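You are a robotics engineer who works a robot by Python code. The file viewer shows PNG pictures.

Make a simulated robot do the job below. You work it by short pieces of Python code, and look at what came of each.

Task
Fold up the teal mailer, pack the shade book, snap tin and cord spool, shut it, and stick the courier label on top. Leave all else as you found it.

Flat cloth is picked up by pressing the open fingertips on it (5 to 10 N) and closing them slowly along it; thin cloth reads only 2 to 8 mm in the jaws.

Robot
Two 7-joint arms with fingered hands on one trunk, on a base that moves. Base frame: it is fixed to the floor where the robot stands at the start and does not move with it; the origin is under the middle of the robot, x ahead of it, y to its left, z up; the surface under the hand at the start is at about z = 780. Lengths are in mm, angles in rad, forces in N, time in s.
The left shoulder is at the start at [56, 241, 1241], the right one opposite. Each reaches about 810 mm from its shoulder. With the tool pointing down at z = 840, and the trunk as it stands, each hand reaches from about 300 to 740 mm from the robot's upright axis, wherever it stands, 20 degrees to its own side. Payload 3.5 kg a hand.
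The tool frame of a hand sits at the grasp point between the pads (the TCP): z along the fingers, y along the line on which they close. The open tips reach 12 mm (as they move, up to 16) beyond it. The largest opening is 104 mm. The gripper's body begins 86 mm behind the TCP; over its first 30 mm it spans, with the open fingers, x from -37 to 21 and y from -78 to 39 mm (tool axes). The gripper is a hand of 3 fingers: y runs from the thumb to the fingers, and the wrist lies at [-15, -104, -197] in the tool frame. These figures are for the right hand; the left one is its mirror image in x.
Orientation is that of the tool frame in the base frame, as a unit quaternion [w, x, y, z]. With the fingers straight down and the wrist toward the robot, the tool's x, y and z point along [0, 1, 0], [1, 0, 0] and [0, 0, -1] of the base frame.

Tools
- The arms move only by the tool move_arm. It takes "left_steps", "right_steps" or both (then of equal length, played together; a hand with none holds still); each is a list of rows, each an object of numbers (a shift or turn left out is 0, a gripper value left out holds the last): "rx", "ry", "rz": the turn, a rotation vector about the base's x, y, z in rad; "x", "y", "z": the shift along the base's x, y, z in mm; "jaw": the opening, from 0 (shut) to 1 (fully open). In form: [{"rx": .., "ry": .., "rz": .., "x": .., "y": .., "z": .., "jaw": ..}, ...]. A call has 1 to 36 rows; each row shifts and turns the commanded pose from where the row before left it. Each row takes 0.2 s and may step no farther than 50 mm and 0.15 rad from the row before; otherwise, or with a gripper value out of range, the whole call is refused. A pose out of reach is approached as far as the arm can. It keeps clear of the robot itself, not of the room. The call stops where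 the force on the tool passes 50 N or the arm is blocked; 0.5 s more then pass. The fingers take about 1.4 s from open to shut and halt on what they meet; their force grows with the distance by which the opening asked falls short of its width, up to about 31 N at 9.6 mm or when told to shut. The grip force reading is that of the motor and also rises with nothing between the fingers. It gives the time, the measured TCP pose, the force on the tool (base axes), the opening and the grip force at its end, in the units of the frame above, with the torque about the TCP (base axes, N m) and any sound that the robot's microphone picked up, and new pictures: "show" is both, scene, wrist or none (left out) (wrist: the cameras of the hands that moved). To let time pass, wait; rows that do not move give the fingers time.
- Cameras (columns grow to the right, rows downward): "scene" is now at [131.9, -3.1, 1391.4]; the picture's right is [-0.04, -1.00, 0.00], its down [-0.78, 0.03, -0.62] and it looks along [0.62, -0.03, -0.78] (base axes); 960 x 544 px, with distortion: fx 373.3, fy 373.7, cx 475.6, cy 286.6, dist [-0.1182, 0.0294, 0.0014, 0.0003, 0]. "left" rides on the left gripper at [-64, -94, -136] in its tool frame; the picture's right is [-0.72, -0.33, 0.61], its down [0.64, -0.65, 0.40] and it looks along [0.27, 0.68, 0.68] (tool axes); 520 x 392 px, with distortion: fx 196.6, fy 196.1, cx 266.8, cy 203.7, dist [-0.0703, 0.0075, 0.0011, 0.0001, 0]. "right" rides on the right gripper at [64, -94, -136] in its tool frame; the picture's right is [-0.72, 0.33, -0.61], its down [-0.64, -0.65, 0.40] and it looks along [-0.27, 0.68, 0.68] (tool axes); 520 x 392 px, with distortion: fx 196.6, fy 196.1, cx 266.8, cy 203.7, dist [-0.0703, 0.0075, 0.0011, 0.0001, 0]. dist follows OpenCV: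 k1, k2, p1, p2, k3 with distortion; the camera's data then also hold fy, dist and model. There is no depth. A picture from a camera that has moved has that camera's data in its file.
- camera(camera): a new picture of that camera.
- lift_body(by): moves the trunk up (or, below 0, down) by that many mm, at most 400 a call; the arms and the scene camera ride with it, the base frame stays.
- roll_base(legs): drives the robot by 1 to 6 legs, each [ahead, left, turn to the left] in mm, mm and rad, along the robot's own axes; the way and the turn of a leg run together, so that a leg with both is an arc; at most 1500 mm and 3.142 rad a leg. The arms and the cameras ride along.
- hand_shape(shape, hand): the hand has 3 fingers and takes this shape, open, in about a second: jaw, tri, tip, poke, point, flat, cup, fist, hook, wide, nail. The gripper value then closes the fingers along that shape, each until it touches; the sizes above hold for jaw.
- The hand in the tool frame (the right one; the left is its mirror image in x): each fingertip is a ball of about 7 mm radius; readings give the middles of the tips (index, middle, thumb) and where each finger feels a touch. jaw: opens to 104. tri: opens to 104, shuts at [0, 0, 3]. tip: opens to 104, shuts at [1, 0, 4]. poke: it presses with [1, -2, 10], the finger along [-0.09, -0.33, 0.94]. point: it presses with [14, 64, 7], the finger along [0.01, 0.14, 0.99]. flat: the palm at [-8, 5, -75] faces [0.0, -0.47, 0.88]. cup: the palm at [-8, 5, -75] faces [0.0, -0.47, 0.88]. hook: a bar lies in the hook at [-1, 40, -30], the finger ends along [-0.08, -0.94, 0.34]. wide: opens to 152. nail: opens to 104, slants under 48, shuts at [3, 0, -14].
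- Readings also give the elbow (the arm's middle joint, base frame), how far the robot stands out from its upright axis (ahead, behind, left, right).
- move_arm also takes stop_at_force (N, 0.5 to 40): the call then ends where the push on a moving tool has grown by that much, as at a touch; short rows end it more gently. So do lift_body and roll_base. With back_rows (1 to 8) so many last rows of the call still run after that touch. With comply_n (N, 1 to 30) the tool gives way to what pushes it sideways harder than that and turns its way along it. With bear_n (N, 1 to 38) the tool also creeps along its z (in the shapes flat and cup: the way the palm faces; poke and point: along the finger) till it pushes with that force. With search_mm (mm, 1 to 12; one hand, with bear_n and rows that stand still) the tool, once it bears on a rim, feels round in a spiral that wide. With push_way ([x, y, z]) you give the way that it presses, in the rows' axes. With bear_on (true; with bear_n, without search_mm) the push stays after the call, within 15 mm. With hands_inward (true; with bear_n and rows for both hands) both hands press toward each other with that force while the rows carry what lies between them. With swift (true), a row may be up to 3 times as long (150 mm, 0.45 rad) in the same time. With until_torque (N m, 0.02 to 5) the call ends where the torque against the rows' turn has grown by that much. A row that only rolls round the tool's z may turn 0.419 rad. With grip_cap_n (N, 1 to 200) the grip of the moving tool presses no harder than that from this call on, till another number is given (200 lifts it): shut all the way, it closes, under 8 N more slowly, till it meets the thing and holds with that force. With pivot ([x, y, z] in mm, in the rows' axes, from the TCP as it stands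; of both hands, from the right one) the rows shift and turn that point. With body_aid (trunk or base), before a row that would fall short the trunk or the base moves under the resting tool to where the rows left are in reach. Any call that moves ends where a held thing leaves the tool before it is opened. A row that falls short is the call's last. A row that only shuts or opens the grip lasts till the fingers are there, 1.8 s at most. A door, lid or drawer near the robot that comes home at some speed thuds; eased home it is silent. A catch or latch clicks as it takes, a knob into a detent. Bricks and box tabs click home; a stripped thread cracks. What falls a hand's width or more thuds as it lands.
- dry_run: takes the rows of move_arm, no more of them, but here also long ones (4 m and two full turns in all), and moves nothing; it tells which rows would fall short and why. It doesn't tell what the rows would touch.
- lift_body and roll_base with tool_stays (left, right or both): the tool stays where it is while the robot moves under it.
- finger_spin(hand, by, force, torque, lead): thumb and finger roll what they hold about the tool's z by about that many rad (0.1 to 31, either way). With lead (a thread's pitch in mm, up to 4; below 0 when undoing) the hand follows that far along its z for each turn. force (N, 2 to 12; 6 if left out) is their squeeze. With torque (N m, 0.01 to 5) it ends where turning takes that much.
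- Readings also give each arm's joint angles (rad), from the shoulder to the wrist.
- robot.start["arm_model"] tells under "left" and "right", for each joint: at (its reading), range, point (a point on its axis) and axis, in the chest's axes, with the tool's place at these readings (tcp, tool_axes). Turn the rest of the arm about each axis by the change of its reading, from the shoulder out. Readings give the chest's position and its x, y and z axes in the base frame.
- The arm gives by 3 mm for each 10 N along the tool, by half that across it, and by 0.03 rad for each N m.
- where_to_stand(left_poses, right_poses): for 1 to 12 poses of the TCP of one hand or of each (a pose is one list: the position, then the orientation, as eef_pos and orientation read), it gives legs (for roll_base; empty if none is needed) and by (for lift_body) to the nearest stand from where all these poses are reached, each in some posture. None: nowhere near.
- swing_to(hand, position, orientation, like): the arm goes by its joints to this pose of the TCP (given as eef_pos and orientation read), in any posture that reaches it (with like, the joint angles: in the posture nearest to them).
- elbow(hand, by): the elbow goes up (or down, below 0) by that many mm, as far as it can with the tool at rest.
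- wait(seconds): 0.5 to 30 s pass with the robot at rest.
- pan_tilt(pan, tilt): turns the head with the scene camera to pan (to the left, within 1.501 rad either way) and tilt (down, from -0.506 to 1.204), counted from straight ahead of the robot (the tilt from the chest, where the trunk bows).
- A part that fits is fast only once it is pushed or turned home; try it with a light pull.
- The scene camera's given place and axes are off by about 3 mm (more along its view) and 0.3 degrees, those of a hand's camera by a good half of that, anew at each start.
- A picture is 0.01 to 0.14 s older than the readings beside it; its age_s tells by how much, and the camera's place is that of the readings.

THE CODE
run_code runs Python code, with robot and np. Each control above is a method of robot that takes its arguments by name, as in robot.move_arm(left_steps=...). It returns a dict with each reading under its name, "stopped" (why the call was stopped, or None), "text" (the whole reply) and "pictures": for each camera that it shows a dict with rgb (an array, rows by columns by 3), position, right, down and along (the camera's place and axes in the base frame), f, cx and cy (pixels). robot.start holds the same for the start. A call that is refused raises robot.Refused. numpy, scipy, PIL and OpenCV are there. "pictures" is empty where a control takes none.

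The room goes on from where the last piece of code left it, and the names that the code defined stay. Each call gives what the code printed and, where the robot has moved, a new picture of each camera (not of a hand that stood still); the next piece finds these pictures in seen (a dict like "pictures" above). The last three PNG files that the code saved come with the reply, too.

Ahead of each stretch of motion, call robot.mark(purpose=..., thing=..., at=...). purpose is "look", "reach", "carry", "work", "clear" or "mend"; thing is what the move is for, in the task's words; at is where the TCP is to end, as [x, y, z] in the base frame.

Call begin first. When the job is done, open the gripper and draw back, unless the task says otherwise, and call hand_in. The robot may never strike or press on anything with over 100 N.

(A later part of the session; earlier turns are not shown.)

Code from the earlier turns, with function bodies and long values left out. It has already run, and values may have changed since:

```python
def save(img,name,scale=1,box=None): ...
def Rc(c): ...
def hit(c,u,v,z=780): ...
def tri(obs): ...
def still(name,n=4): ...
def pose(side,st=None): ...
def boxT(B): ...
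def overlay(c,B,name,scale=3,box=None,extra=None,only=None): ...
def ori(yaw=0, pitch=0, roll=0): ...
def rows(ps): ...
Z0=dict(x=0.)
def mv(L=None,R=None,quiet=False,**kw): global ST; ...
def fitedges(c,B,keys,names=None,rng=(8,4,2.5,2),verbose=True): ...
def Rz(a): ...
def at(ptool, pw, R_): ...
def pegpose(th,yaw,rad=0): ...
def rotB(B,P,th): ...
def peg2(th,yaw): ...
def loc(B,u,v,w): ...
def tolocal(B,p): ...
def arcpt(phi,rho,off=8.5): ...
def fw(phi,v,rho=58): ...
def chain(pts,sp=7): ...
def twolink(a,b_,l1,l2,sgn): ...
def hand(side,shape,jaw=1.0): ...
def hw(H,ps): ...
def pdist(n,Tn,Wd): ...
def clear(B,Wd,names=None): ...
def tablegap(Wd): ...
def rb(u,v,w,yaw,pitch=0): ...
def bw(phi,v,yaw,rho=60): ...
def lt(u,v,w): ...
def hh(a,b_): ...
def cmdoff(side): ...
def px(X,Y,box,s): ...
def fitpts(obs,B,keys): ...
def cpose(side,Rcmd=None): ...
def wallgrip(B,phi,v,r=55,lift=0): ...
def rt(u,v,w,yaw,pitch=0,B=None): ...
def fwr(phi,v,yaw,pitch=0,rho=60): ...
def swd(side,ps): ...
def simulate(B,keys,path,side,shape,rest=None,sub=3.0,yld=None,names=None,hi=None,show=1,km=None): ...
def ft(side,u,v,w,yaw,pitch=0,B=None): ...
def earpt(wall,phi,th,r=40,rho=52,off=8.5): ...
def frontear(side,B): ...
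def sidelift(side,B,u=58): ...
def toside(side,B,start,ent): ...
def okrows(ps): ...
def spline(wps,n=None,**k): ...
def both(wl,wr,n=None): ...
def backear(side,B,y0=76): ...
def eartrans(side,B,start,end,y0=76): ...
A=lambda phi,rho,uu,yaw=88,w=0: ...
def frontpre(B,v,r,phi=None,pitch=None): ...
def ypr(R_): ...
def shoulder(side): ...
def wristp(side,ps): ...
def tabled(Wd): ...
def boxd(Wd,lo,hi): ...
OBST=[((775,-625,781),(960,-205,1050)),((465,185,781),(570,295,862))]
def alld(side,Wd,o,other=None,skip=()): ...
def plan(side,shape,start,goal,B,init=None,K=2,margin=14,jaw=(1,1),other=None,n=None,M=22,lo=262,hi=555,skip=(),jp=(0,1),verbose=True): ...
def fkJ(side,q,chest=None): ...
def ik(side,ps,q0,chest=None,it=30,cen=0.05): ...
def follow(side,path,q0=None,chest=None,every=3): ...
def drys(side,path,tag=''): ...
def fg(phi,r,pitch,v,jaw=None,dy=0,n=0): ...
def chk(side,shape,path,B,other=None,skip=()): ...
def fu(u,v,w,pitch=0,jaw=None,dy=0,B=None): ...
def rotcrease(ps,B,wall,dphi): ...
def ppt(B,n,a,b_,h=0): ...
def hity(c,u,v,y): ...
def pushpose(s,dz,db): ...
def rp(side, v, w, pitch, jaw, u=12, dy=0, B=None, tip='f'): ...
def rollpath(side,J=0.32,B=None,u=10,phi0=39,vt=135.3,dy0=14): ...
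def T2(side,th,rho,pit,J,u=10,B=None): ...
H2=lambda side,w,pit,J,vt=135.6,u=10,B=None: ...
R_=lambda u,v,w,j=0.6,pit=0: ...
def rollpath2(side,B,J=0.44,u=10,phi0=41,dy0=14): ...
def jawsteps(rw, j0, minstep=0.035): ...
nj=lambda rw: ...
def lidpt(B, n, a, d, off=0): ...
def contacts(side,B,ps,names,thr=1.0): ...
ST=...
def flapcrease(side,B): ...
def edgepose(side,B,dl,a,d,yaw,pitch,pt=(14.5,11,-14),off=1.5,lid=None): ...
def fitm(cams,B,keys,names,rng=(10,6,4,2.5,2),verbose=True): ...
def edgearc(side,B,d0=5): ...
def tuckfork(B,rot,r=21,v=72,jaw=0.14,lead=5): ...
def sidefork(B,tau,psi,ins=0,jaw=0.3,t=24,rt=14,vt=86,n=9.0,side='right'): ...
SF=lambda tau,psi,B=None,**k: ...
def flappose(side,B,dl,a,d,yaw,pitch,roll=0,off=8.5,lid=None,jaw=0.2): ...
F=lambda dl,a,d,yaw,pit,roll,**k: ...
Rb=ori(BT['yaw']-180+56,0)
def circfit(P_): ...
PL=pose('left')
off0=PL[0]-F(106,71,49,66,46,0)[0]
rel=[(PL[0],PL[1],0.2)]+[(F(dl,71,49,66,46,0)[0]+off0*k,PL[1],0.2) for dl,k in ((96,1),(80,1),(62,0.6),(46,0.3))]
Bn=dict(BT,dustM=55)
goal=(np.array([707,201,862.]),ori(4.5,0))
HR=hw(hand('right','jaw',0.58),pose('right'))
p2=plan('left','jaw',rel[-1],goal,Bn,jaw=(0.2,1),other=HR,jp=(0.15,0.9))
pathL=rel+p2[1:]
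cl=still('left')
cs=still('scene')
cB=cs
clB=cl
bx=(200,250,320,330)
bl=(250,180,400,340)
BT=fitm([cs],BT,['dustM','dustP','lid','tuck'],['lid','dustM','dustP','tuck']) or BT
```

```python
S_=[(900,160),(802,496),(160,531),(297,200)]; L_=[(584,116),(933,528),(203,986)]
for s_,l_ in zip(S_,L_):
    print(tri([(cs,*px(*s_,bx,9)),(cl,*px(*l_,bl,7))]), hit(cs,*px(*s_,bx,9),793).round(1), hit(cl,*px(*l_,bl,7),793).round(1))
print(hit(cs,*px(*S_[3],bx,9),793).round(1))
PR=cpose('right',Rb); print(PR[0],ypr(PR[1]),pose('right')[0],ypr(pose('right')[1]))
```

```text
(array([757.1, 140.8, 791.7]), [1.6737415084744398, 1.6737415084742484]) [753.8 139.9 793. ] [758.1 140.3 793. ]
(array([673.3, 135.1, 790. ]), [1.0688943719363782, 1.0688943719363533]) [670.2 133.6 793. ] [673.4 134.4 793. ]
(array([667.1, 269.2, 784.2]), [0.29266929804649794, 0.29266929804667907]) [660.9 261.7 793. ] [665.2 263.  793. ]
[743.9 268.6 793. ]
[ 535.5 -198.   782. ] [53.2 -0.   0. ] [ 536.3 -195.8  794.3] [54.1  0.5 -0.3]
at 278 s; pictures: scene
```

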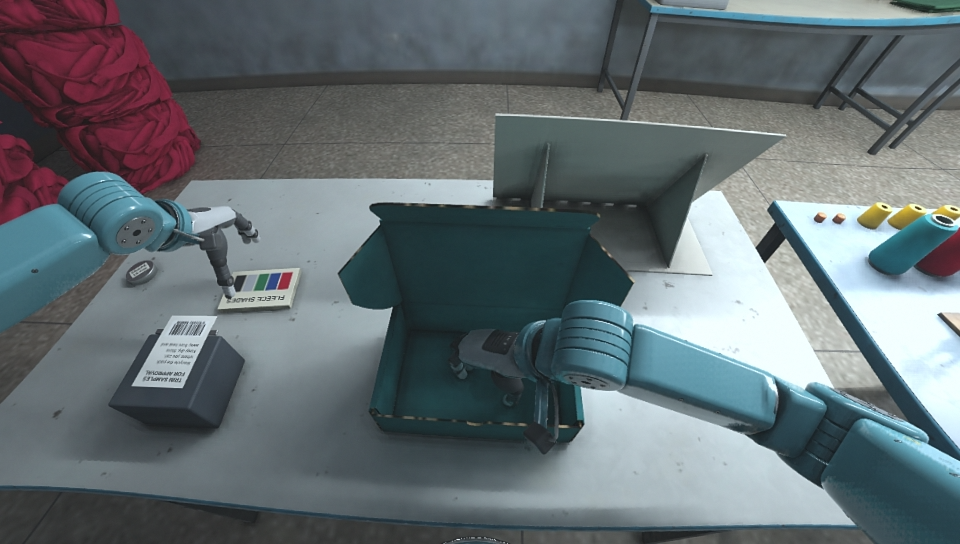

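```python
H=hand('right','jaw',0.2); print(len(H)); print(np.round(H[:32]).astype(int).tolist())
def gB(g,dl,tuck=None): 
    B=dict(BT,dustP=dl,dustM=dl); B['lid']=180-B['back']-g
    if tuck is not None: B['tuck']=tuck
    return B
for yaw,pit,jw in ((66,46,.2),(80,46,.2),(90,46,.2),(90,55,.2),(80,46,.6),(90,46,.8),(85,50,0.5)):
    print('--',yaw,pit,jw)
    for g,dl in ((86,44),(86,70),(86,98),(60,98),(45,96),(33,93)):
        B=gB(g,dl); p=flappose('right',B,dl,112,45,yaw,pit,jaw=jw)
        W=hw(hand('right','jaw',jw),p); o=boxT(B); d=pdist('dustP',o['dustP'],W); i=np.argsort(d)[:3]
        print(g,dl,p[0].round(),[(int(k),round(d[k],1)) for k in i],clear(B,W,['lid','topP','outP','tuck']),swd('right',p))
```

```text
56
[[-11, 17, 4, 7], [-11, 19, -6, 8], [-11, 21, -14, 8], [-12, 30, -17, 9], [-12, 38, -20, 9], [-12, 46, -22, 10], [-13, 43, -28, 10], [-13, 39, -35, 10], [-13, 36, -41, 10], [-13, 32, -47, 10], [-14, 29, -53, 11], [-14, 25, -59, 11], [-14, 22, -65, 11], [6, 17, 4, 7], [6, 19, -6, 8], [6, 21, -14, 8], [7, 28, -19, 9], [7, 34, -23, 9], [8, 41, -27, 10], [8, 37, -33, 10], [9, 33, -39, 10], [9, 28, -45, 10], [9, 24, -51, 10], [10, 20, -57, 11], [10, 16, -63, 11], [0, -17, 2, 8], [0, -18, -5, 8], [0, -19, -13, 9], [0, -19, -20, 10], [0, -24, -27, 10], [1, -28, -33, 11], [2, -32, -39, 12]]
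-- 66 46 0.2
86 44 [ 586. -357.  960.] [(13, np.float64(0.1)), (14, np.float64(1.4)), (16, np.float64(1.8))] {'lid': 34.0, 'topP': 90.8, 'outP': 90.8, 'tuck': 39.4} 323
86 70 [ 572. -341.  959.] [(13, np.float64(0.1)), (14, np.float64(3.2)), (16, np.float64(4.6))] {'lid': 24.5, 'topP': 83.0, 'outP': 83.0, 'tuck': 29.5} 306
86 98 [ 567. -320.  959.] [(13, np.float64(0.1)), (5, np.float64(2.4)), (14, np.float64(4.2))] {'lid': 16.1, 'topP': 76.2, 'outP': 76.2, 'tuck': 18.9} 294
60 98 [ 525. -318.  924.] [(5, np.float64(-1.0)), (13, np.float64(0.1)), (18, np.float64(0.8))] {'lid': 3.1, 'topP': 42.8, 'outP': 42.8, 'tuck': 17.3} 276
45 96 [ 509. -318.  897.] [(18, np.float64(-0.8)), (5, np.float64(-0.3)), (13, np.float64(0.1))] {'lid': 0.7, 'topP': 19.2, 'outP': 19.2, 'tuck': 19.6} 281
33 93 [ 502. -320.  873.] [(13, np.float64(0.1)), (18, np.float64(0.2)), (5, np.float64(1.7))] {'lid': 2.0, 'topP': 11.0, 'outP': 10.9, 'tuck': 20.8} 293
-- 80 46 0.2
86 44 [ 589. -357.  960.] [(13, np.float64(0.1)), (14, np.float64(2.6)), (16, np.float64(3.7))] {'lid': 29.5, 'topP': 91.0, 'outP': 91.0, 'tuck': 35.0} 375
86 70 [ 576. -341.  959.] [(13, np.float64(0.1)), (14, np.float64(4.0)), (17, np.float64(5.7))] {'lid': 20.3, 'topP': 83.2, 'outP': 83.2, 'tuck': 25.4} 358
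86 98 [ 571. -320.  959.] [(5, np.float64(-1.5)), (13, np.float64(0.1)), (0, np.float64(0.7))] {'lid': 14.0, 'topP': 76.3, 'outP': 76.3, 'tuck': 16.5} 346
60 98 [ 529. -317.  924.] [(5, np.float64(-5.4)), (4, np.float64(-0.8)), (13, np.float64(0.1))] {'lid': 0.2, 'topP': 43.0, 'outP': 43.0, 'tuck': 15.7} 323
45 96 [ 513. -318.  897.] [(5, np.float64(-4.7)), (4, np.float64(-0.1)), (18, np.float64(0.0))] {'lid': -3.3, 'topP': 19.5, 'outP': 19.5, 'tuck': 19.9} 325
33 93 [ 505. -320.  873.] [(5, np.float64(-2.7)), (13, np.float64(0.1)), (18, np.float64(1.0))] {'lid': -2.4, 'topP': 11.4, 'outP': 11.3, 'tuck': 21.6} 334
-- 90 46 0.2
86 44 [ 592. -356.  960.] [(13, np.float64(0.1)), (14, np.float64(3.3)), (16, np.float64(4.9))] {'lid': 26.3, 'topP': 90.7, 'outP': 90.7, 'tuck': 31.9} 411
86 70 [ 579. -341.  959.] [(13, np.float64(0.1)), (14, np.float64(4.4)), (5, np.float64(4.8))] {'lid': 17.7, 'topP': 82.9, 'outP': 82.9, 'tuck': 22.8} 394
86 98 [ 573. -319.  959.] [(5, np.float64(-3.7)), (4, np.float64(-2.4)), (0, np.float64(-2.2))] {'lid': 13.6, 'topP': 76.2, 'outP': 76.2, 'tuck': 15.6} 383
60 98 [ 531. -317.  924.] [(5, np.float64(-8.6)), (4, np.float64(-3.9)), (6, np.float64(-2.3))] {'lid': -0.6, 'topP': 42.8, 'outP': 42.8, 'tuck': 14.8} 358
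45 96 [ 515. -318.  897.] [(5, np.float64(-8.0)), (4, np.float64(-3.2)), (6, np.float64(-1.6))] {'lid': -5.3, 'topP': 19.1, 'outP': 19.1, 'tuck': 20.0} 357
33 93 [ 508. -320.  873.] [(5, np.float64(-6.0)), (4, np.float64(-1.4)), (0, np.float64(-0.3))] {'lid': -5.4, 'topP': 10.8, 'outP': 10.7, 'tuck': 22.2} 365
-- 90 55 0.2
86 44 [ 592. -354.  958.] [(13, np.float64(0.1)), (14, np.float64(4.0)), (16, np.float64(7.3))] {'lid': 30.8, 'topP': 85.5, 'outP': 85.5, 'tuck': 37.9} 424
86 70 [ 579. -339.  957.] [(13, np.float64(0.2)), (14, np.float64(5.4)), (0, np.float64(6.0))] {'lid': 22.6, 'topP': 78.0, 'outP': 78.0, 'tuck': 27.8} 408
86 98 [ 574. -317.  956.] [(0, np.float64(-2.2)), (13, np.float64(0.2)), (5, np.float64(0.7))] {'lid': 14.6, 'topP': 72.0, 'outP': 72.0, 'tuck': 17.6} 397
60 98 [ 531. -315.  922.] [(5, np.float64(-2.6)), (0, np.float64(-1.9)), (13, np.float64(0.2))] {'lid': 1.6, 'topP': 38.2, 'outP': 38.2, 'tuck': 17.0} 376
45 96 [ 516. -316.  895.] [(5, np.float64(-1.9)), (0, np.float64(-1.1)), (13, np.float64(0.2))] {'lid': -0.9, 'topP': 13.7, 'outP': 13.7, 'tuck': 24.1} 378
33 93 [ 508. -318.  871.] [(0, np.float64(-0.3)), (5, np.float64(0.1)), (13, np.float64(0.2))] {'lid': 0.4, 'topP': 7.5, 'outP': 6.6, 'tuck': 26.4} 388
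-- 80 46 0.6
86 44 [ 586. -371.  945.] [(13, np.float64(0.1)), (14, np.float64(2.6)), (15, np.float64(5.0))] {'lid': 33.7, 'topP': 89.0, 'outP': 89.0, 'tuck': 47.5} 383
86 70 [ 573. -355.  944.] [(13, np.float64(0.1)), (14, np.float64(4.0)), (15, np.float64(7.8))] {'lid': 26.4, 'topP': 76.5, 'outP': 76.5, 'tuck': 36.8} 366
86 98 [ 568. -334.  944.] [(13, np.float64(0.1)), (0, np.float64(0.7)), (14, np.float64(4.4))] {'lid': 20.8, 'topP': 61.0, 'outP': 61.0, 'tuck': 23.1} 353
60 98 [ 525. -332.  909.] [(13, np.float64(0.1)), (0, np.float64(1.0)), (14, np.float64(3.9))] {'lid': 9.4, 'topP': 39.8, 'outP': 39.8, 'tuck': 20.2} 333
45 96 [ 509. -332.  882.] [(13, np.float64(0.1)), (0, np.float64(1.8)), (14, np.float64(3.9))] {'lid': 8.4, 'topP': 38.0, 'outP': 37.4, 'tuck': 26.9} 336
33 93 [ 502. -334.  858.] [(13, np.float64(0.1)), (0, np.float64(2.6)), (14, np.float64(4.1))] {'lid': 10.2, 'topP': 14.0, 'outP': 14.1, 'tuck': 30.6} 346
-- 90 46 0.8
86 44 [ 591. -378.  938.] [(13, np.float64(0.1)), (14, np.float64(3.3)), (15, np.float64(6.4))] {'lid': 30.8, 'topP': 94.3, 'outP': 94.3, 'tuck': 51.6} 425
86 70 [ 578. -362.  937.] [(13, np.float64(0.1)), (14, np.float64(4.4)), (0, np.float64(5.9))] {'lid': 24.0, 'topP': 80.4, 'outP': 80.4, 'tuck': 41.0} 408
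86 98 [ 572. -341.  936.] [(0, np.float64(-2.2)), (13, np.float64(0.1)), (1, np.float64(2.0))] {'lid': 19.9, 'topP': 61.7, 'outP': 61.7, 'tuck': 26.1} 396
60 98 [ 530. -338.  902.] [(0, np.float64(-1.9)), (13, np.float64(0.1)), (1, np.float64(1.8))] {'lid': 13.2, 'topP': 50.2, 'outP': 50.2, 'tuck': 25.3} 374
45 96 [ 514. -339.  875.] [(0, np.float64(-1.1)), (13, np.float64(0.1)), (1, np.float64(2.6))] {'lid': 12.5, 'topP': 38.0, 'outP': 38.6, 'tuck': 32.4} 375
33 93 [ 507. -341.  851.] [(0, np.float64(-0.3)), (13, np.float64(0.1)), (1, np.float64(3.6))] {'lid': 14.1, 'topP': 14.0, 'outP': 14.6, 'tuck': 40.6} 384
-- 85 50 0.5
86 44 [ 589. -366.  947.] [(13, np.float64(0.1)), (14, np.float64(3.3)), (15, np.float64(6.4))] {'lid': 32.3, 'topP': 83.3, 'outP': 83.3, 'tuck': 45.1} 406
86 70 [ 576. -350.  946.] [(13, np.float64(0.1)), (14, np.float64(4.7)), (0, np.float64(7.3))] {'lid': 25.1, 'topP': 71.8, 'outP': 71.8, 'tuck': 34.2} 389
86 98 [ 571. -329.  946.] [(0, np.float64(-0.7)), (13, np.float64(0.2)), (1, np.float64(4.0))] {'lid': 18.4, 'topP': 58.5, 'outP': 58.5, 'tuck': 21.1} 377
60 98 [ 529. -326.  911.] [(0, np.float64(-0.4)), (13, np.float64(0.1)), (1, np.float64(3.9))] {'lid': 6.9, 'topP': 32.8, 'outP': 32.8, 'tuck': 19.1} 357
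45 96 [ 513. -327.  884.] [(13, np.float64(0.1)), (0, np.float64(0.4)), (14, np.float64(4.4))] {'lid': 5.9, 'topP': 27.1, 'outP': 27.0, 'tuck': 26.5} 360
33 93 [ 506. -329.  860.] [(13, np.float64(0.1)), (0, np.float64(1.1)), (14, np.float64(4.7))] {'lid': 7.7, 'topP': 14.0, 'outP': 14.3, 'tuck': 30.4} 370
at 278 s; pictures: none, as the robot has not moved
```

```python
Rw=flappose('right',BT,40,112,45,80,46,jaw=0.58); Rw=(Rw[0]+[6,-18,0],Rw[1],0.58)
up=[(PR[0],Rb,0.58),(np.array([536,-196.5,797.]),Rb,0.58),(np.array([535,-197,822.]),Rb,0.58)]
p2=plan('right','jaw',up[-1],Rw,BT,init=[(loc(BT,10,10,150),ori(58,5)),(loc(BT,75,90,135),ori(75,25)),(loc(BT,30,230,160),ori(80,45))],jaw=(.58,.58),margin=18)
pathR=up+p2[1:]
for p in pathR: print(p[0].round(),ypr(p[1]).round())
drys('right',pathR)
PLc=cpose('left'); print(PLc[0],ypr(PLc[1]))
gB_=(np.array([711,201.7,792.5]),ori(3.8,0.7))
pathL=spline([PLc,(np.array([711,201.7,825.]),gB_[1]),gB_],8)
print([p[0].round(1).tolist() for p in pathL]); chk('left','jaw',pathL,BT)
```

```text
11 rows base:27/311 tuck:38/301 dustP:40/288 topP:29/274 topP:17/264 outP:29/263 dustP:31/276 dustP:26/301 dustP:18/334 dustP:21/368 dustP:17/389 dustP:20/398
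[ 536. -198.  782.] [53. -0.  0.]
[ 536. -196.  797.] [53. -0.  0.]
[ 535. -197.  822.] [53. -0.  0.]
[ 532. -204.  840.] [57.  2.  1.]
[ 526. -215.  858.] [61.  5.  1.]
[ 520. -233.  877.] [66.  8.  2.]
[ 512. -259.  895.] [70. 13.  2.]
[ 507. -290.  911.] [74. 18.  2.]
[ 506. -325.  924.] [76. 24.  2.]
[ 510. -359.  934.] [78. 31.  1.]
[ 522. -390.  941.] [79. 37.  1.]
[ 547. -408.  946.] [79. 42.  0.]
[ 574. -403.  947.] [78. 45.  0.]
[ 595. -390.  946.] [77. 46. -0.]
 every row is in reach
[709.  198.8 860.7] [4.6 0.2 0.2]
[[709.0, 198.8, 860.7], [709.4, 199.4, 855.9], [710.2, 200.5, 846.1], [710.7, 201.3, 836.4], [711.0, 201.7, 826.7], [711.0, 201.7, 816.9], [711.0, 201.7, 807.2], [711.0, 201.7, 797.4], [711.0, 201.7, 792.5]]
obst:43/410 obst:43/411 obst:44/414 obst:44/417 table:35/420 table:25/423 table:15/426 table:6/429 table:1/431
at 278 s; pictures: scene
```

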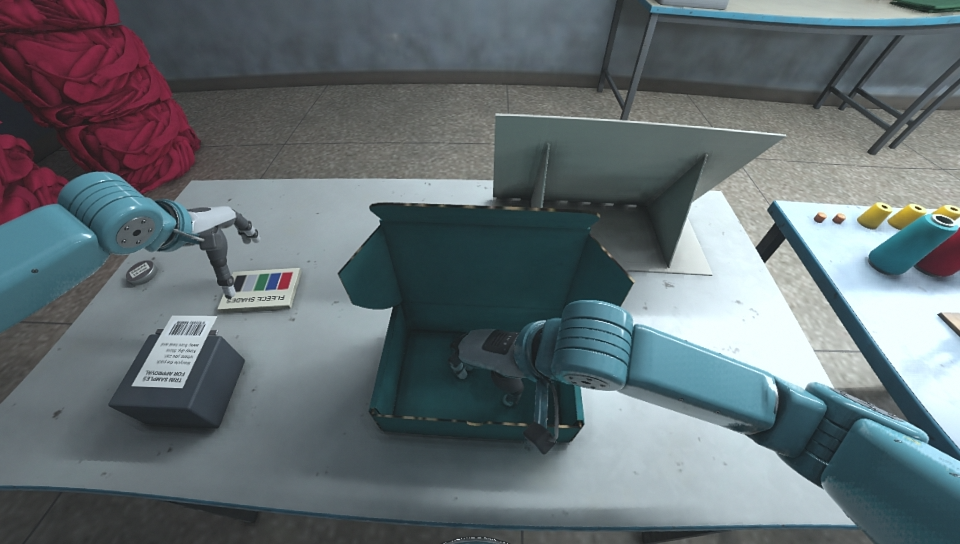

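```python
pathL=spline([PLc,(np.array([711,201.7,825.]),gB_[1]),gB_],13)
robot.mark(purpose='reach',thing='shade book',at=[711,202,792])
mv(L=nj(rows(pathL)),R=nj(rows(pathR)))
print(ST['left_fingertips'],ST['left_touch'])
```

```text
t 281.7 stopped: None
left [711.1 203.2 791.5] z-axis [0.01, 0.0, -1.0] y-axis [1.0, 0.07, 0.01] F [1.0, 1.2, -0.2] M [0.02, -0.03, -0.01] w 101.0 g 0.0 q [0.96, 1.11, -1.03, 1.68, 0.8, -0.9, 0.74] elbow [349.2, 319.9, 1040.8]
right [ 595.3 -390.7  945.6] z-axis [0.17, 0.7, -0.69] y-axis [0.15, 0.68, 0.72] F [-0.8, -0.6, 0.0] M [0.03, -0.01, 0.03] w 59.2 g 0.0 q [0.47, 1.13, -0.41, 1.83, 2.55, -0.95, -1.47] elbow [298.0, -691.2, 1011.9]
  >> left_touch: [-, [7.3, 61.7, 12.2], -]
  >> left joints allow a turn about the tool's z of: [1.745, -2.443]
  >> right joints allow a turn about the tool's z of: [0.873, -2.443]
[[-5.6, 58.1, 1.8], [11.1, 59.1, 3.6], [0.1, -59.4, 2.0]] [None, [7.3, 61.7, 12.2], None]
at 282 s; pictures: scene, right, left
```

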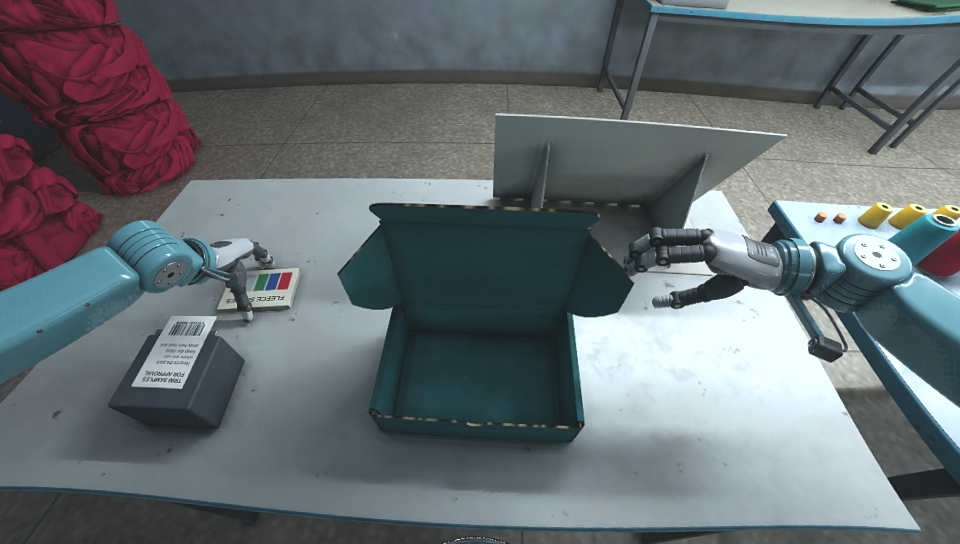

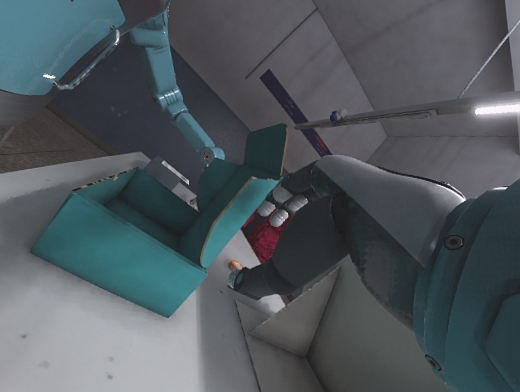

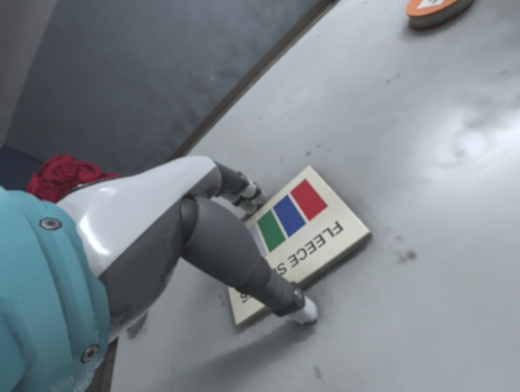

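```python
robot.mark(purpose='reach',thing='shade book',at=[711,202,793])
mv(L=[dict(z=1.5,y=-0.7),dict(jaw=0.55),Z0,Z0],grip_cap_n=15)
print(ST['left_fingertips'],ST['left_touch'])
cs=still('scene'); cr=still('right'); BT=fitm([cs,cr],BT,['x','y','yaw','back','lid','dustM','dustP','tuck'],['lid','dustM','dustP','tuck','front','outP','outM','base'])
overlay(cr,BT,'a.png',3,(0,100,320,340)); overlay(cs,BT,'b.png',3,(320,170,660,460))
```

```text
t 283.3 stopped: None
left [711.  203.1 792. ] z-axis [0.01, 0.0, -1.0] y-axis [1.0, 0.07, 0.01] F [0.3, 0.1, -0.4] M [-0.03, 0.03, 0.01] w 79.7 g 15.8 q [0.97, 1.11, -1.03, 1.68, 0.8, -0.9, 0.74] elbow [351.5, 318.7, 1038.7]
right [ 595.3 -390.7  945.4] z-axis [0.17, 0.7, -0.69] y-axis [0.15, 0.68, 0.72] F [-0.4, 0.3, -1.1] M [-0.03, 0.03, 0.01] w 59.2 g 0.0 q [0.47, 1.13, -0.41, 1.83, 2.55, -0.95, -1.47] elbow [298.0, -691.2, 1011.9]
  >> left_mean force: [0.12, 0.28, -0.17]
  >> left_touch: [[-7.0, 40.1, 4.1], [10.8, 40.4, 4.0], [0.7, -45.2, 1.9]]
  >> right_mean force: [0.1, 0.27, 0.12]
  >> left joints allow a turn about the tool's z of: [1.745, -2.443]
[[-6.6, 45.6, 4.2], [11.3, 46.1, 4.2], [1.0, -49.9, 2.5]] [[-7.0, 40.1, 4.1], [10.8, 40.4, 4.0], [0.7, -45.2, 1.9]]
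fit {'x': 540.9, 'y': -183.9, 'yaw': 176.6, 'back': 90.4, 'lid': 1.0, 'dustM': 56.1, 'dustP': 40.6, 'tuck': 37.3} n [25, 50] med 0.21
at 283 s; pictures: scene, left, a.png, b.png
```

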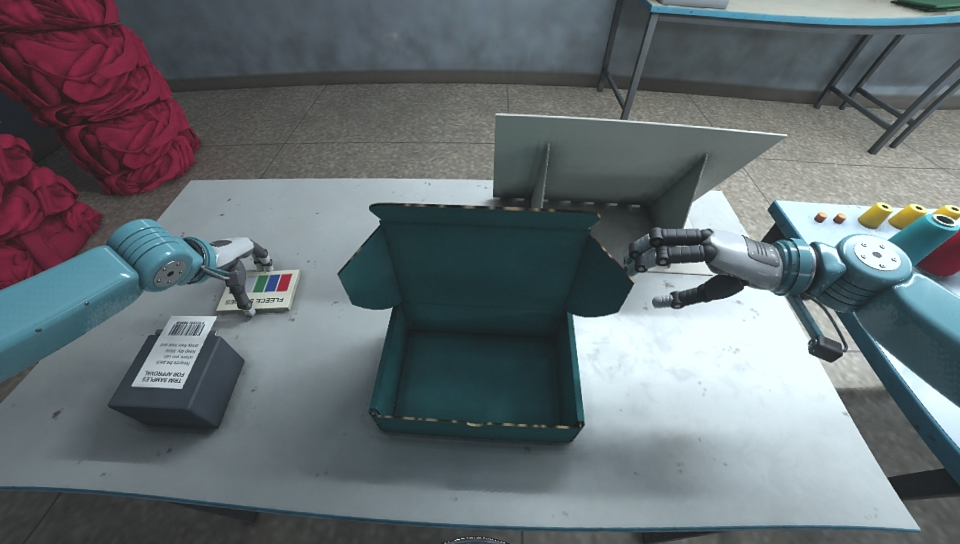

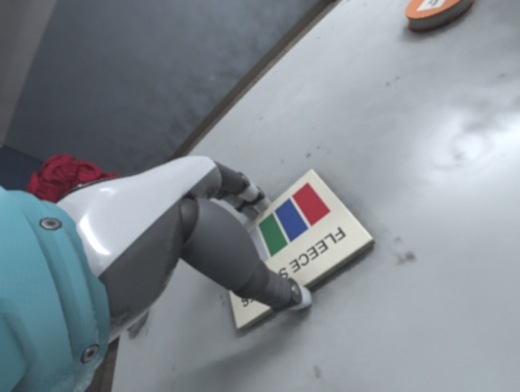

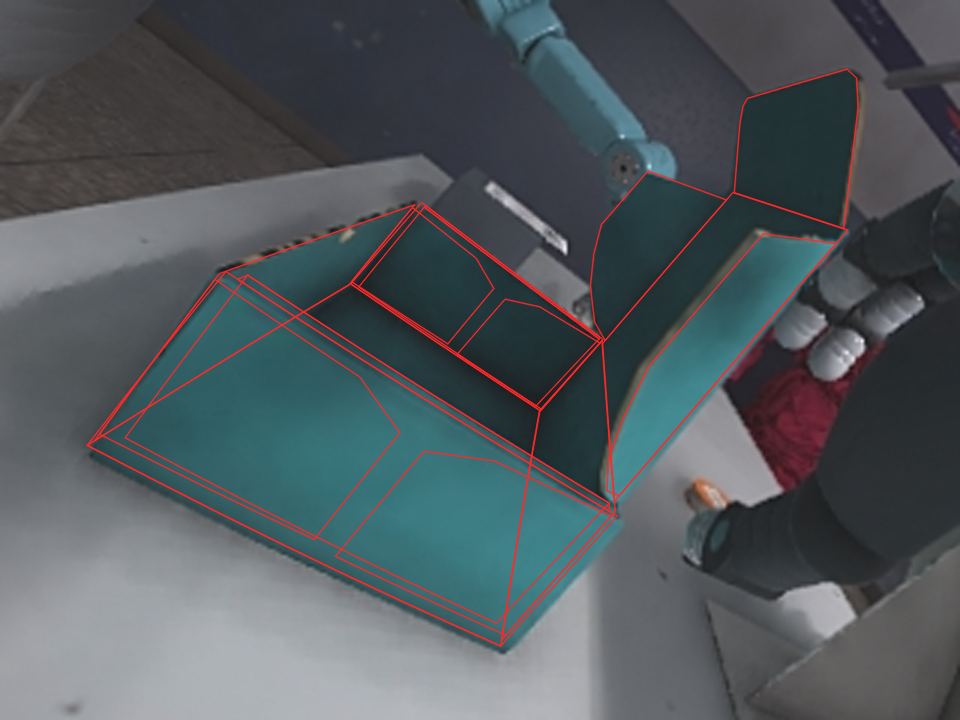

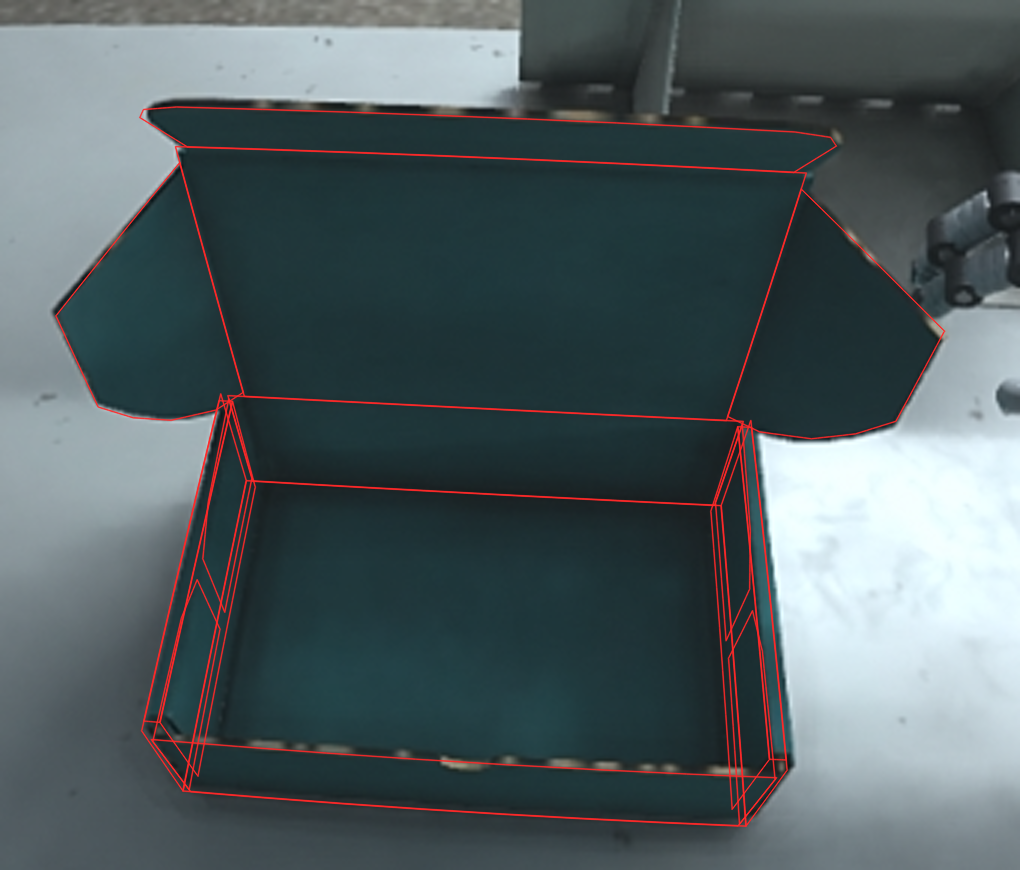

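```python
BT.update(x=540.6,y=-185.2,yaw=176.8,back=89,lid=2.5,dustM=54,dustP=42,tuck=35)
if '_hand0' not in globals(): _hand0=hand
EXTRA={'left':None,'right':None}
def hand(side,shape,jaw=1.0):
    H=_hand0(side,shape,jaw)
    return H if EXTRA[side] is None else np.vstack([H,EXTRA[side]])
EXTRA['left']=np.array([(x-1.4,y-2.5,5.5,7) for x in np.linspace(-60,60,7) for y in (-38,0,38)])
P0=cpose('left'); print(P0[0],ypr(P0[1]))
Rp=ori(BT['yaw']-180,0.6)
tgt=loc(BT,3,35,0); tgt[2]=783.8+11.5
lift=(P0[0]+[0,-1,16],P0[1],0.79); pre=(tgt+[0,0,26],Rp,0.79)
HR=hw(hand('right','jaw',0.58),pose('right'))
p2=plan('left','jaw',lift,pre,BT,init=[(np.array([690,130,900.]),ori(0,0)),(np.array([480,60,900.]),ori(-8,0)),(np.array([450,-100,905.]),ori(-12,0)),(np.array([535,-230,940.]),ori(-8,0))],jaw=(.79,.79),other=HR,margin=20,M=36)
pathL=[P0+(0.79,)]+p2+[(tgt+[0,0,12],Rp,.79),(tgt+[0,0,4],Rp,.79)]
for p in pathL: print(p[0].round(),ypr(p[1]).round())
drys('left',pathL); chk('left','jaw',pathL[-4:],BT,skip=('base',))
```

```text
[709.5 201.5 793.5] [3.8 0.3 0.2]
18 rows table:16/422 table:36/409 obst:32/394 obst:19/379 obst:29/364 obst:36/349 obst:39/334 dustM:43/318 dustM:25/302 dustM:26/285 dustM:21/271 dustM:20/263 dustM:39/263 topM:44/272 lid:44/285 front:29/301 front:19/318 lid:15/333 back:13/347
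[710. 202. 794.] [4. 0. 0.]
[710. 201. 810.] [4. 0. 0.]
[701. 191. 832.] [ 4. -2.  2.]
[686. 178. 854.] [ 5. -5.  3.]
[666. 163. 874.] [ 6. -9.  4.]
[642. 145. 891.] [  7. -13.   5.]
[615. 125. 905.] [  8. -17.   5.]
[587. 103. 917.] [  9. -22.   4.]
[558.  77. 927.] [ 10. -26.   4.]
[530.  49. 935.] [ 11. -29.   3.]
[505.  16. 941.] [ 11. -31.   1.]
[485. -20. 944.] [ 12. -31.  -0.]
[475. -59. 945.] [ 11. -29.  -1.]
[476. -99. 941.] [ 10. -24.  -3.]
[ 487. -133.  931.] [  8. -17.  -3.]
[ 502. -160.  917.] [  6. -11.  -3.]
[ 516. -183.  896.] [ 4. -6. -2.]
[ 528. -200.  872.] [ 1. -2. -2.]
[ 534. -212.  846.] [-1.  0. -1.]
[ 536. -220.  821.] [-3.  1.  0.]
[ 536. -220.  807.] [-3.  1.  0.]
[ 536. -220.  799.] [-3.  1.  0.]
 every row is in reach
lid:15/333 back:13/347 back:13/353 table:5/356
at 283 s; pictures: scene
```

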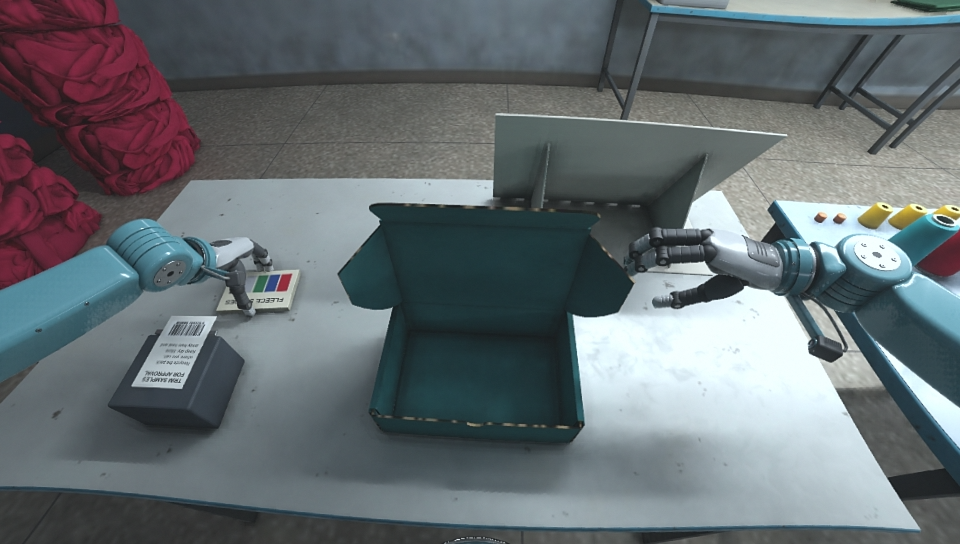

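```python
bx=(100,305,255,435); save(cB['rgb'],'a.png',8,bx)
bl=(280,350,360,392); save(clB['rgb'],'b.png',10,bl)
br=(135,145,205,200); save(cr['rgb'],'c.png',14,br)
follow('left',pathL,every=2)
```

```text
0 [0.97, 1.12, -1.03, 1.69, 0.79, -0.9, 0.75] err 0 elbow [ 351.  319. 1040.]
2 [1.04, 1.13, -1.01, 1.79, 0.84, -1.08, 0.76] err 0 elbow [ 355.  321. 1053.]
4 [1.15, 1.11, -1.01, 1.93, 0.93, -1.38, 0.83] err 0 elbow [ 367.  319. 1065.]
6 [1.26, 1.08, -1.02, 2.06, 1.08, -1.65, 0.97] err 0 elbow [ 382.  313. 1074.]
8 [1.37, 1.03, -1.07, 2.19, 1.29, -1.81, 1.22] err 0 elbow [ 400.  304. 1085.]
10 [1.49, 0.94, -1.17, 2.32, 1.47, -1.83, 1.52] err 0 elbow [ 427.  286. 1097.]
12 [1.62, 0.72, -1.31, 2.41, 1.48, -1.78, 1.84] err 0 elbow [ 475.  236. 1113.]
14 [1.74, 0.42, -1.51, 2.37, 1.27, -1.74, 2.06] err 0 elbow [ 518.  156. 1137.]
16 [1.78, 0.21, -1.73, 2.26, 1.0, -1.69, 2.13] err 0 elbow [ 532.   93. 1142.]
18 [1.72, 0.08, -1.9, 2.12, 0.79, -1.63, 2.12] err 0 elbow [ 534.   56. 1120.]
20 [1.64, 0.05, -1.97, 2.04, 0.69, -1.58, 2.1] err 0 elbow [ 531.   46. 1094.]
21 [1.62, 0.05, -1.98, 2.03, 0.66, -1.58, 2.09] err 0 elbow [ 529.   47. 1086.]
at 283 s; pictures: a.png, b.png, c.png
```

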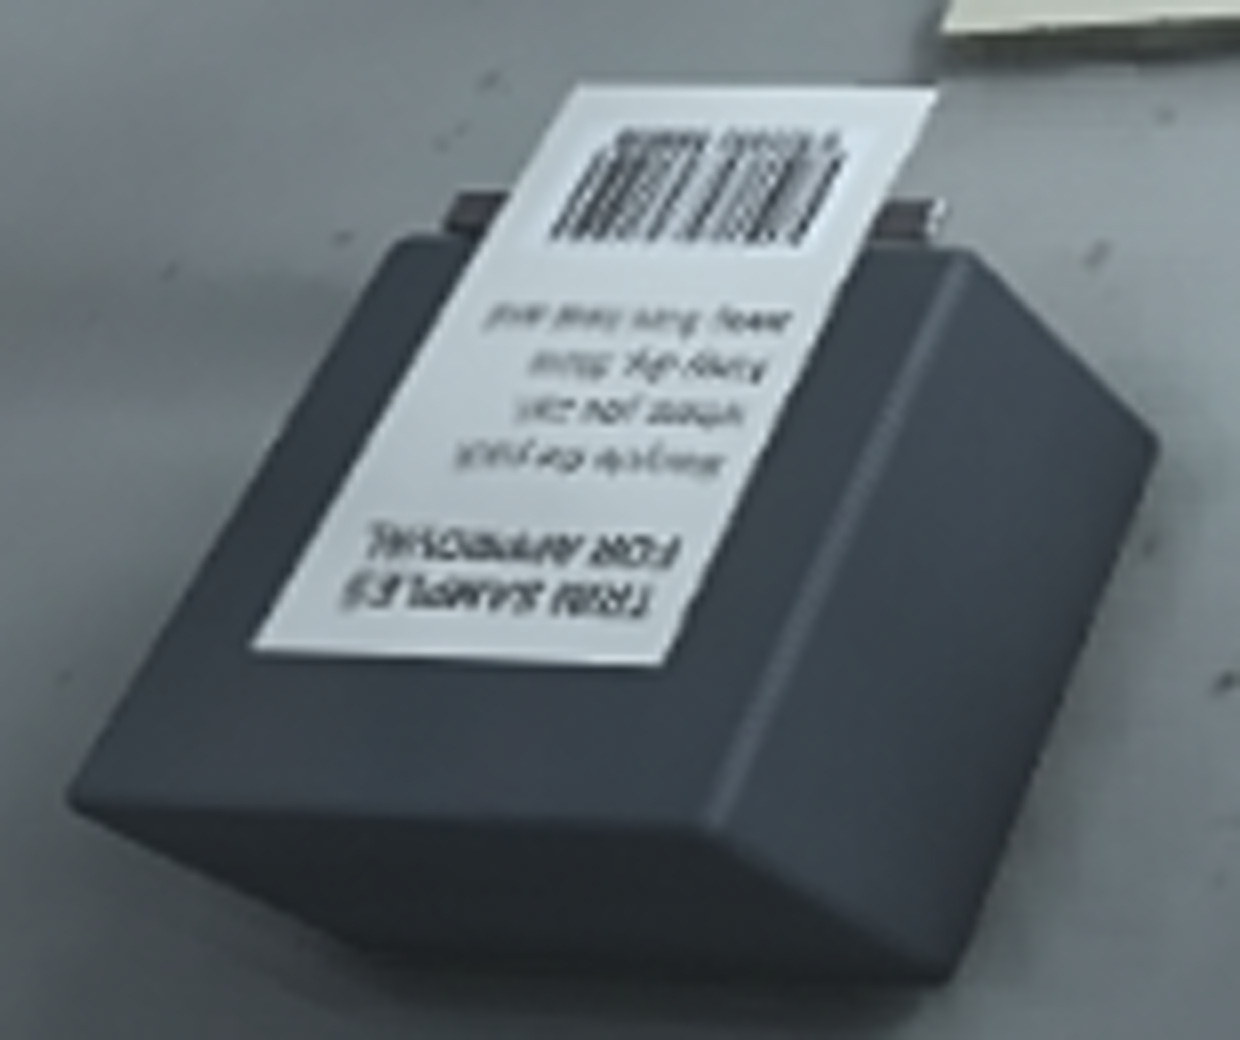

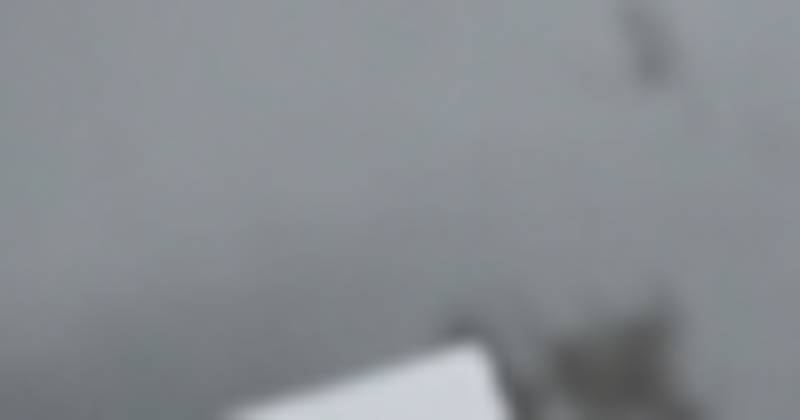

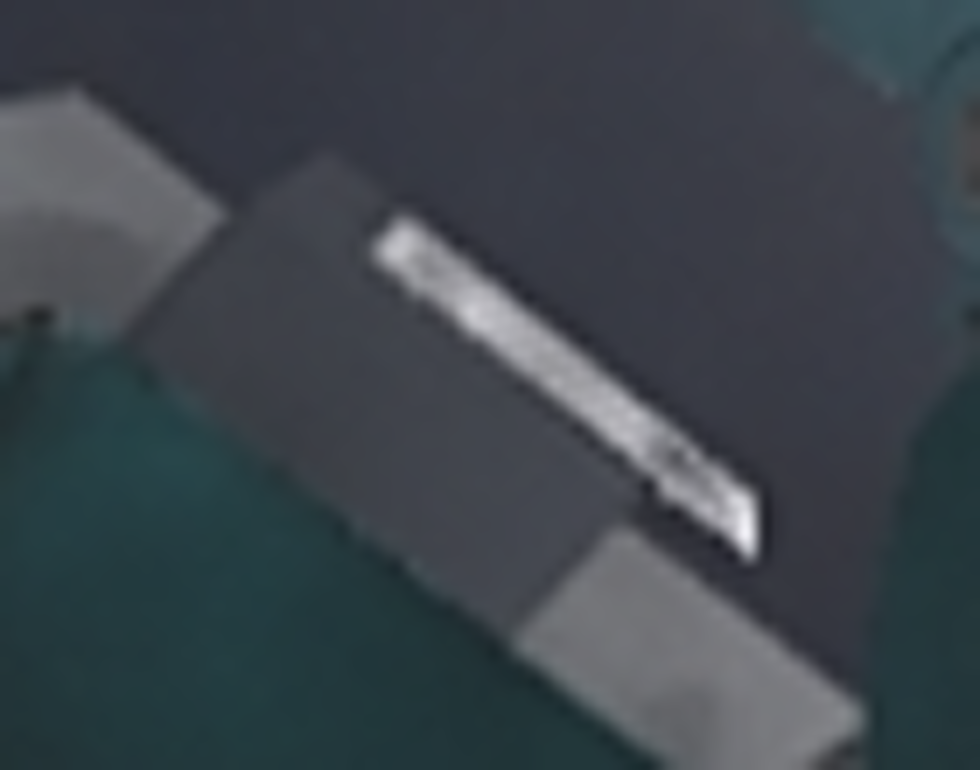

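```python
fr=tri([(cB,*px(941,87,bx,8)),(clB,*px(483,337,bl,10)),(cr,*px(755,563,br,14))]); print('far right',fr)
print('far right 2',tri([(cB,*px(941,87,bx,8)),(clB,*px(483,337,bl,10))]))
print('near right',tri([(cB,*px(664,666,bx,8)),(cr,*px(368,252,br,14))]))
print('near left',tri([(cB,*px(249,648,bx,8)),(cr,*px(402,212,br,14))]))
print('far left',tri([(cB,*px(578,84,bx,8)),(cr,*px(757,492,br,14))]))
for z in (865,872,880):
    print(z,[hit(cB,*px(*q,bx,8),z).round(1).tolist() for q in ((941,87),(578,84),(249,648),(664,666))])
print('foot',hit(cB,*px(1160,450,bx,8),781),hit(cB,*px(945,985,bx,8),781))
print([j['range'] for j in robot.start['arm_model']['left']['joints']] if 'joints' in robot.start['arm_model']['left'] else robot.start['arm_model']['left'])
```

```text
far right (array([605.2, 201.2, 854.6]), [0.33330940216006616, 1.8035573207841669, 2.0974082189700014])
far right 2 (array([606.7, 202.1, 853. ]), [0.4262753583110047, 0.4262753583110336])
near right (array([488.9, 198.3, 857.3]), [1.3486691390081114, 1.3486691390081562])
near left (array([487.8, 273.1, 859.6]), [1.6112406698680855, 1.61124066986803])
far left (array([601.2, 271.6, 860. ]), [0.43618586118217156, 0.4361858611822117])
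865 [[598.7, 192.0, 865.0], [598.3, 266.5, 865.0], [487.4, 268.2, 865.0], [487.2, 192.1, 865.0]]
872 [[594.0, 185.9, 872.0], [593.7, 259.1, 872.0], [484.5, 260.8, 872.0], [484.4, 185.9, 872.0]]
880 [[588.6, 178.8, 880.0], [588.3, 250.7, 880.0], [481.3, 252.3, 880.0], [481.1, 178.9, 880.0]]
foot [570. 181. 781.] [464.2 182.8 781. ]
{'at': [0.79709, 0.69167, -0.62762, 2.50751, 0.6463, -2.0073, 1.04039], 'range': [[-1.15192, 2.96706], [-0.40143, 2.56563], [-2.56563, 2.56563], [0.03491, 2.51327], [-2.86234, 2.86234], [-2.00713, 2.00713], [-3.00197, 3.00197]], 'point': [[20.0, 173.5, 0.0], [20.0, 240.5, 0.0], [69.9, 298.2, -48.7], [210.1, 419.9, -153.2], [243.2, 350.6, -99.6], [252.7, 202.6, 18.0], [290.0, 202.6, -22.4]], 'axis': [[0.0, -1.0, 0.0], [0.6988, 0.0, 0.7154], [-0.5509, -0.6378, 0.5382], [-0.041, -0.6234, -0.7808], [-0.05, 0.7818, -0.6215], [-0.6337, -0.5058, -0.5853], [-0.6784, -0.0001, 0.7347]], 'slides': [False, False, False, False, False, False, False], 'tcp': [376.3, 187.6, -167.8], 'tool_axes': [[-0.0001, 1.0, 0.0], [0.995, 0.0001, 0.0997], [0.0997, 0.0001, -0.995]]}
at 283 s; pictures: none, as the robot has not moved
```

```python
OBST[1]=((462,178,781),(612,295,862))
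tgt=loc(BT,3,32,0); tgt[2]=783.8+11.5
lift=(P0[0]+[0,-3,16],P0[1],0.79); pre=(tgt+[0,0,30],Rp,0.79)
p2=plan('left','jaw',lift,pre,BT,init=[(np.array([700,130,900.]),ori(0,0)),(np.array([480,60,900.]),ori(-8,-20)),(np.array([430,-100,925.]),ori(-12,-30)),(np.array([535,-220,920.]),ori(-8,0))],jaw=(.79,.79),other=HR,margin=26,M=36,lo=255)
pathL=[P0+(0.79,)]+p2+[(tgt+[0,0,14],Rp,.79),(tgt+[0,0,5],Rp,.79)]
for p in pathL: print(p[0].round(),ypr(p[1]).round())
drys('left',pathL); chk('left','jaw',pathL[-4:],BT,skip=('base',))
```

```text
19 rows table:16/422 table:33/419 obst:29/415 obst:25/410 obst:36/400 obst:43/387 obst:41/369 dustM:47/348 dustM:33/325 dustM:28/299 dustM:29/275 dustM:27/258 dustM:31/256 dustM:47/264 lid:58/279 lid:42/297 lid:28/313 lid:18/325 lid:14/335 lid:13/344
[710. 202. 794.] [4. 0. 0.]
[710. 199. 810.] [4. 0. 0.]
[705. 188. 831.] [ 3. -4.  2.]
[695. 176. 853.] [ 3. -9.  3.]
[679. 160. 875.] [  3. -14.   4.]
[657. 143. 894.] [  3. -19.   5.]
[630. 125. 909.] [  4. -24.   6.]
[600. 105. 921.] [  4. -27.   6.]
[569.  83. 931.] [  5. -30.   7.]
[538.  58. 938.] [  6. -32.   6.]
[509.  29. 943.] [  7. -32.   6.]
[485.  -4. 947.] [  9. -31.   6.]
[471. -42. 950.] [ 11. -26.   5.]
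[471. -80. 949.] [ 13. -19.   5.]
[ 480. -110.  945.] [ 13. -12.   4.]
[ 494. -137.  937.] [13. -5.  4.]
[ 512. -162.  922.] [11.  1.  4.]
[ 526. -183.  900.] [8. 4. 3.]
[ 535. -199.  875.] [5. 5. 2.]
[ 537. -210.  848.] [0. 3. 1.]
[ 536. -217.  825.] [-3.  1.  0.]
[ 536. -217.  809.] [-3.  1.  0.]
[ 536. -217.  800.] [-3.  1.  0.]
 every row is in reach
lid:14/335 lid:13/344 back:13/350 table:6/353
at 283 s; pictures: scene
```

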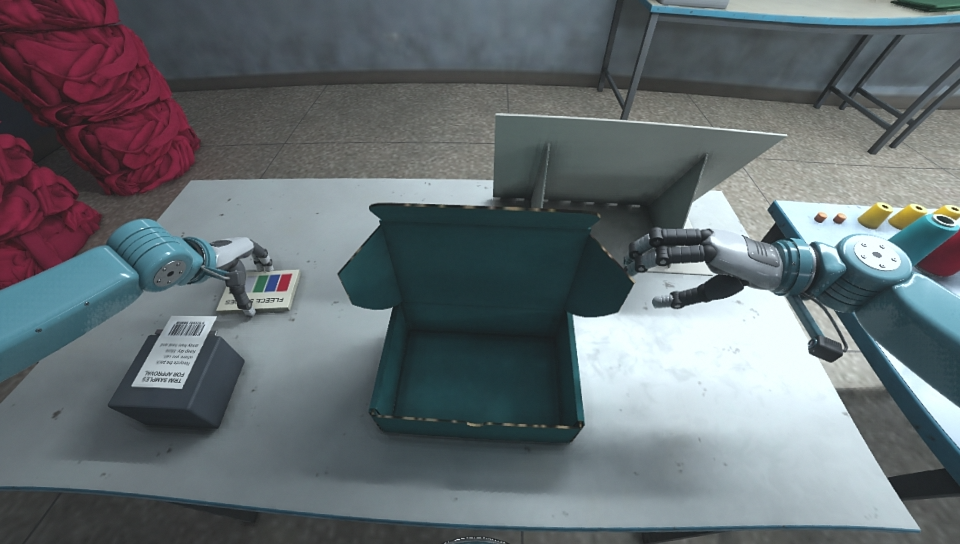

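```python
pathL[-1]=(tgt+[0,0,5],Rp,.79); pathL.append((tgt+[0,0,0.5],Rp,.79))
robot.mark(purpose='carry',thing='shade book',at=[float(v) for v in tgt.round()])
mv(L=nj(rows(pathL)))
print(ST['left_fingertips'],ST['left_touch'])
```

```text
t 288.4 stopped: None
left [ 536.7 -216.3  795.9] z-axis [0.01, -0.0, -1.0] y-axis [1.0, -0.05, 0.01] F [-1.2, 0.8, 0.3] M [-0.03, 0.01, -0.02] w 78.6 g 15.2 q [1.66, 0.04, -2.03, 2.04, 0.68, -1.54, 2.14] elbow [530.3, 44.0, 1099.4]
right [ 595.3 -390.4  945.3] z-axis [0.17, 0.7, -0.69] y-axis [0.14, 0.68, 0.72] F [0.1, -0.7, 0.7] M [-0.02, 0.02, 0.04] w 59.2 g 0.1 q [0.47, 1.13, -0.41, 1.83, 2.55, -0.95, -1.47] elbow [298.0, -691.2, 1011.9]
  >> left_touch: [[-5.9, 39.6, 4.2], [10.0, 39.8, 3.9], [-0.1, -45.2, 1.7]]
  >> left joints allow a turn about the tool's z of: [6.283, -1.222]
[[-6.0, 44.2, 4.4], [10.4, 45.9, 4.1], [1.0, -49.9, 2.5]] [[-5.9, 39.6, 4.2], [10.0, 39.8, 3.9], [-0.1, -45.2, 1.7]]
at 288 s; pictures: scene, left
```

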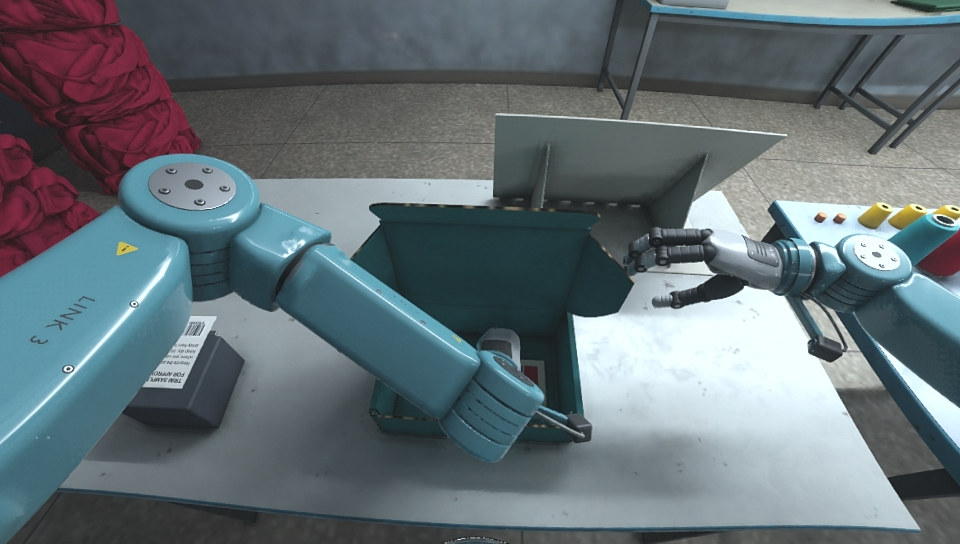

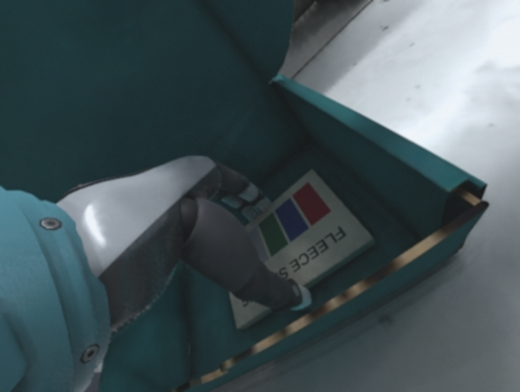

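```python
bx=(115,250,170,295); save(cB['rgb'],'a.png',18,bx)
bl=(150,285,200,340); save(clB['rgb'],'b.png',16,bl)
bl2=(400,30,485,95); save(clB['rgb'],'c.png',12,bl2)
```

```text
at 288 s; pictures: a.png, b.png, c.png
```

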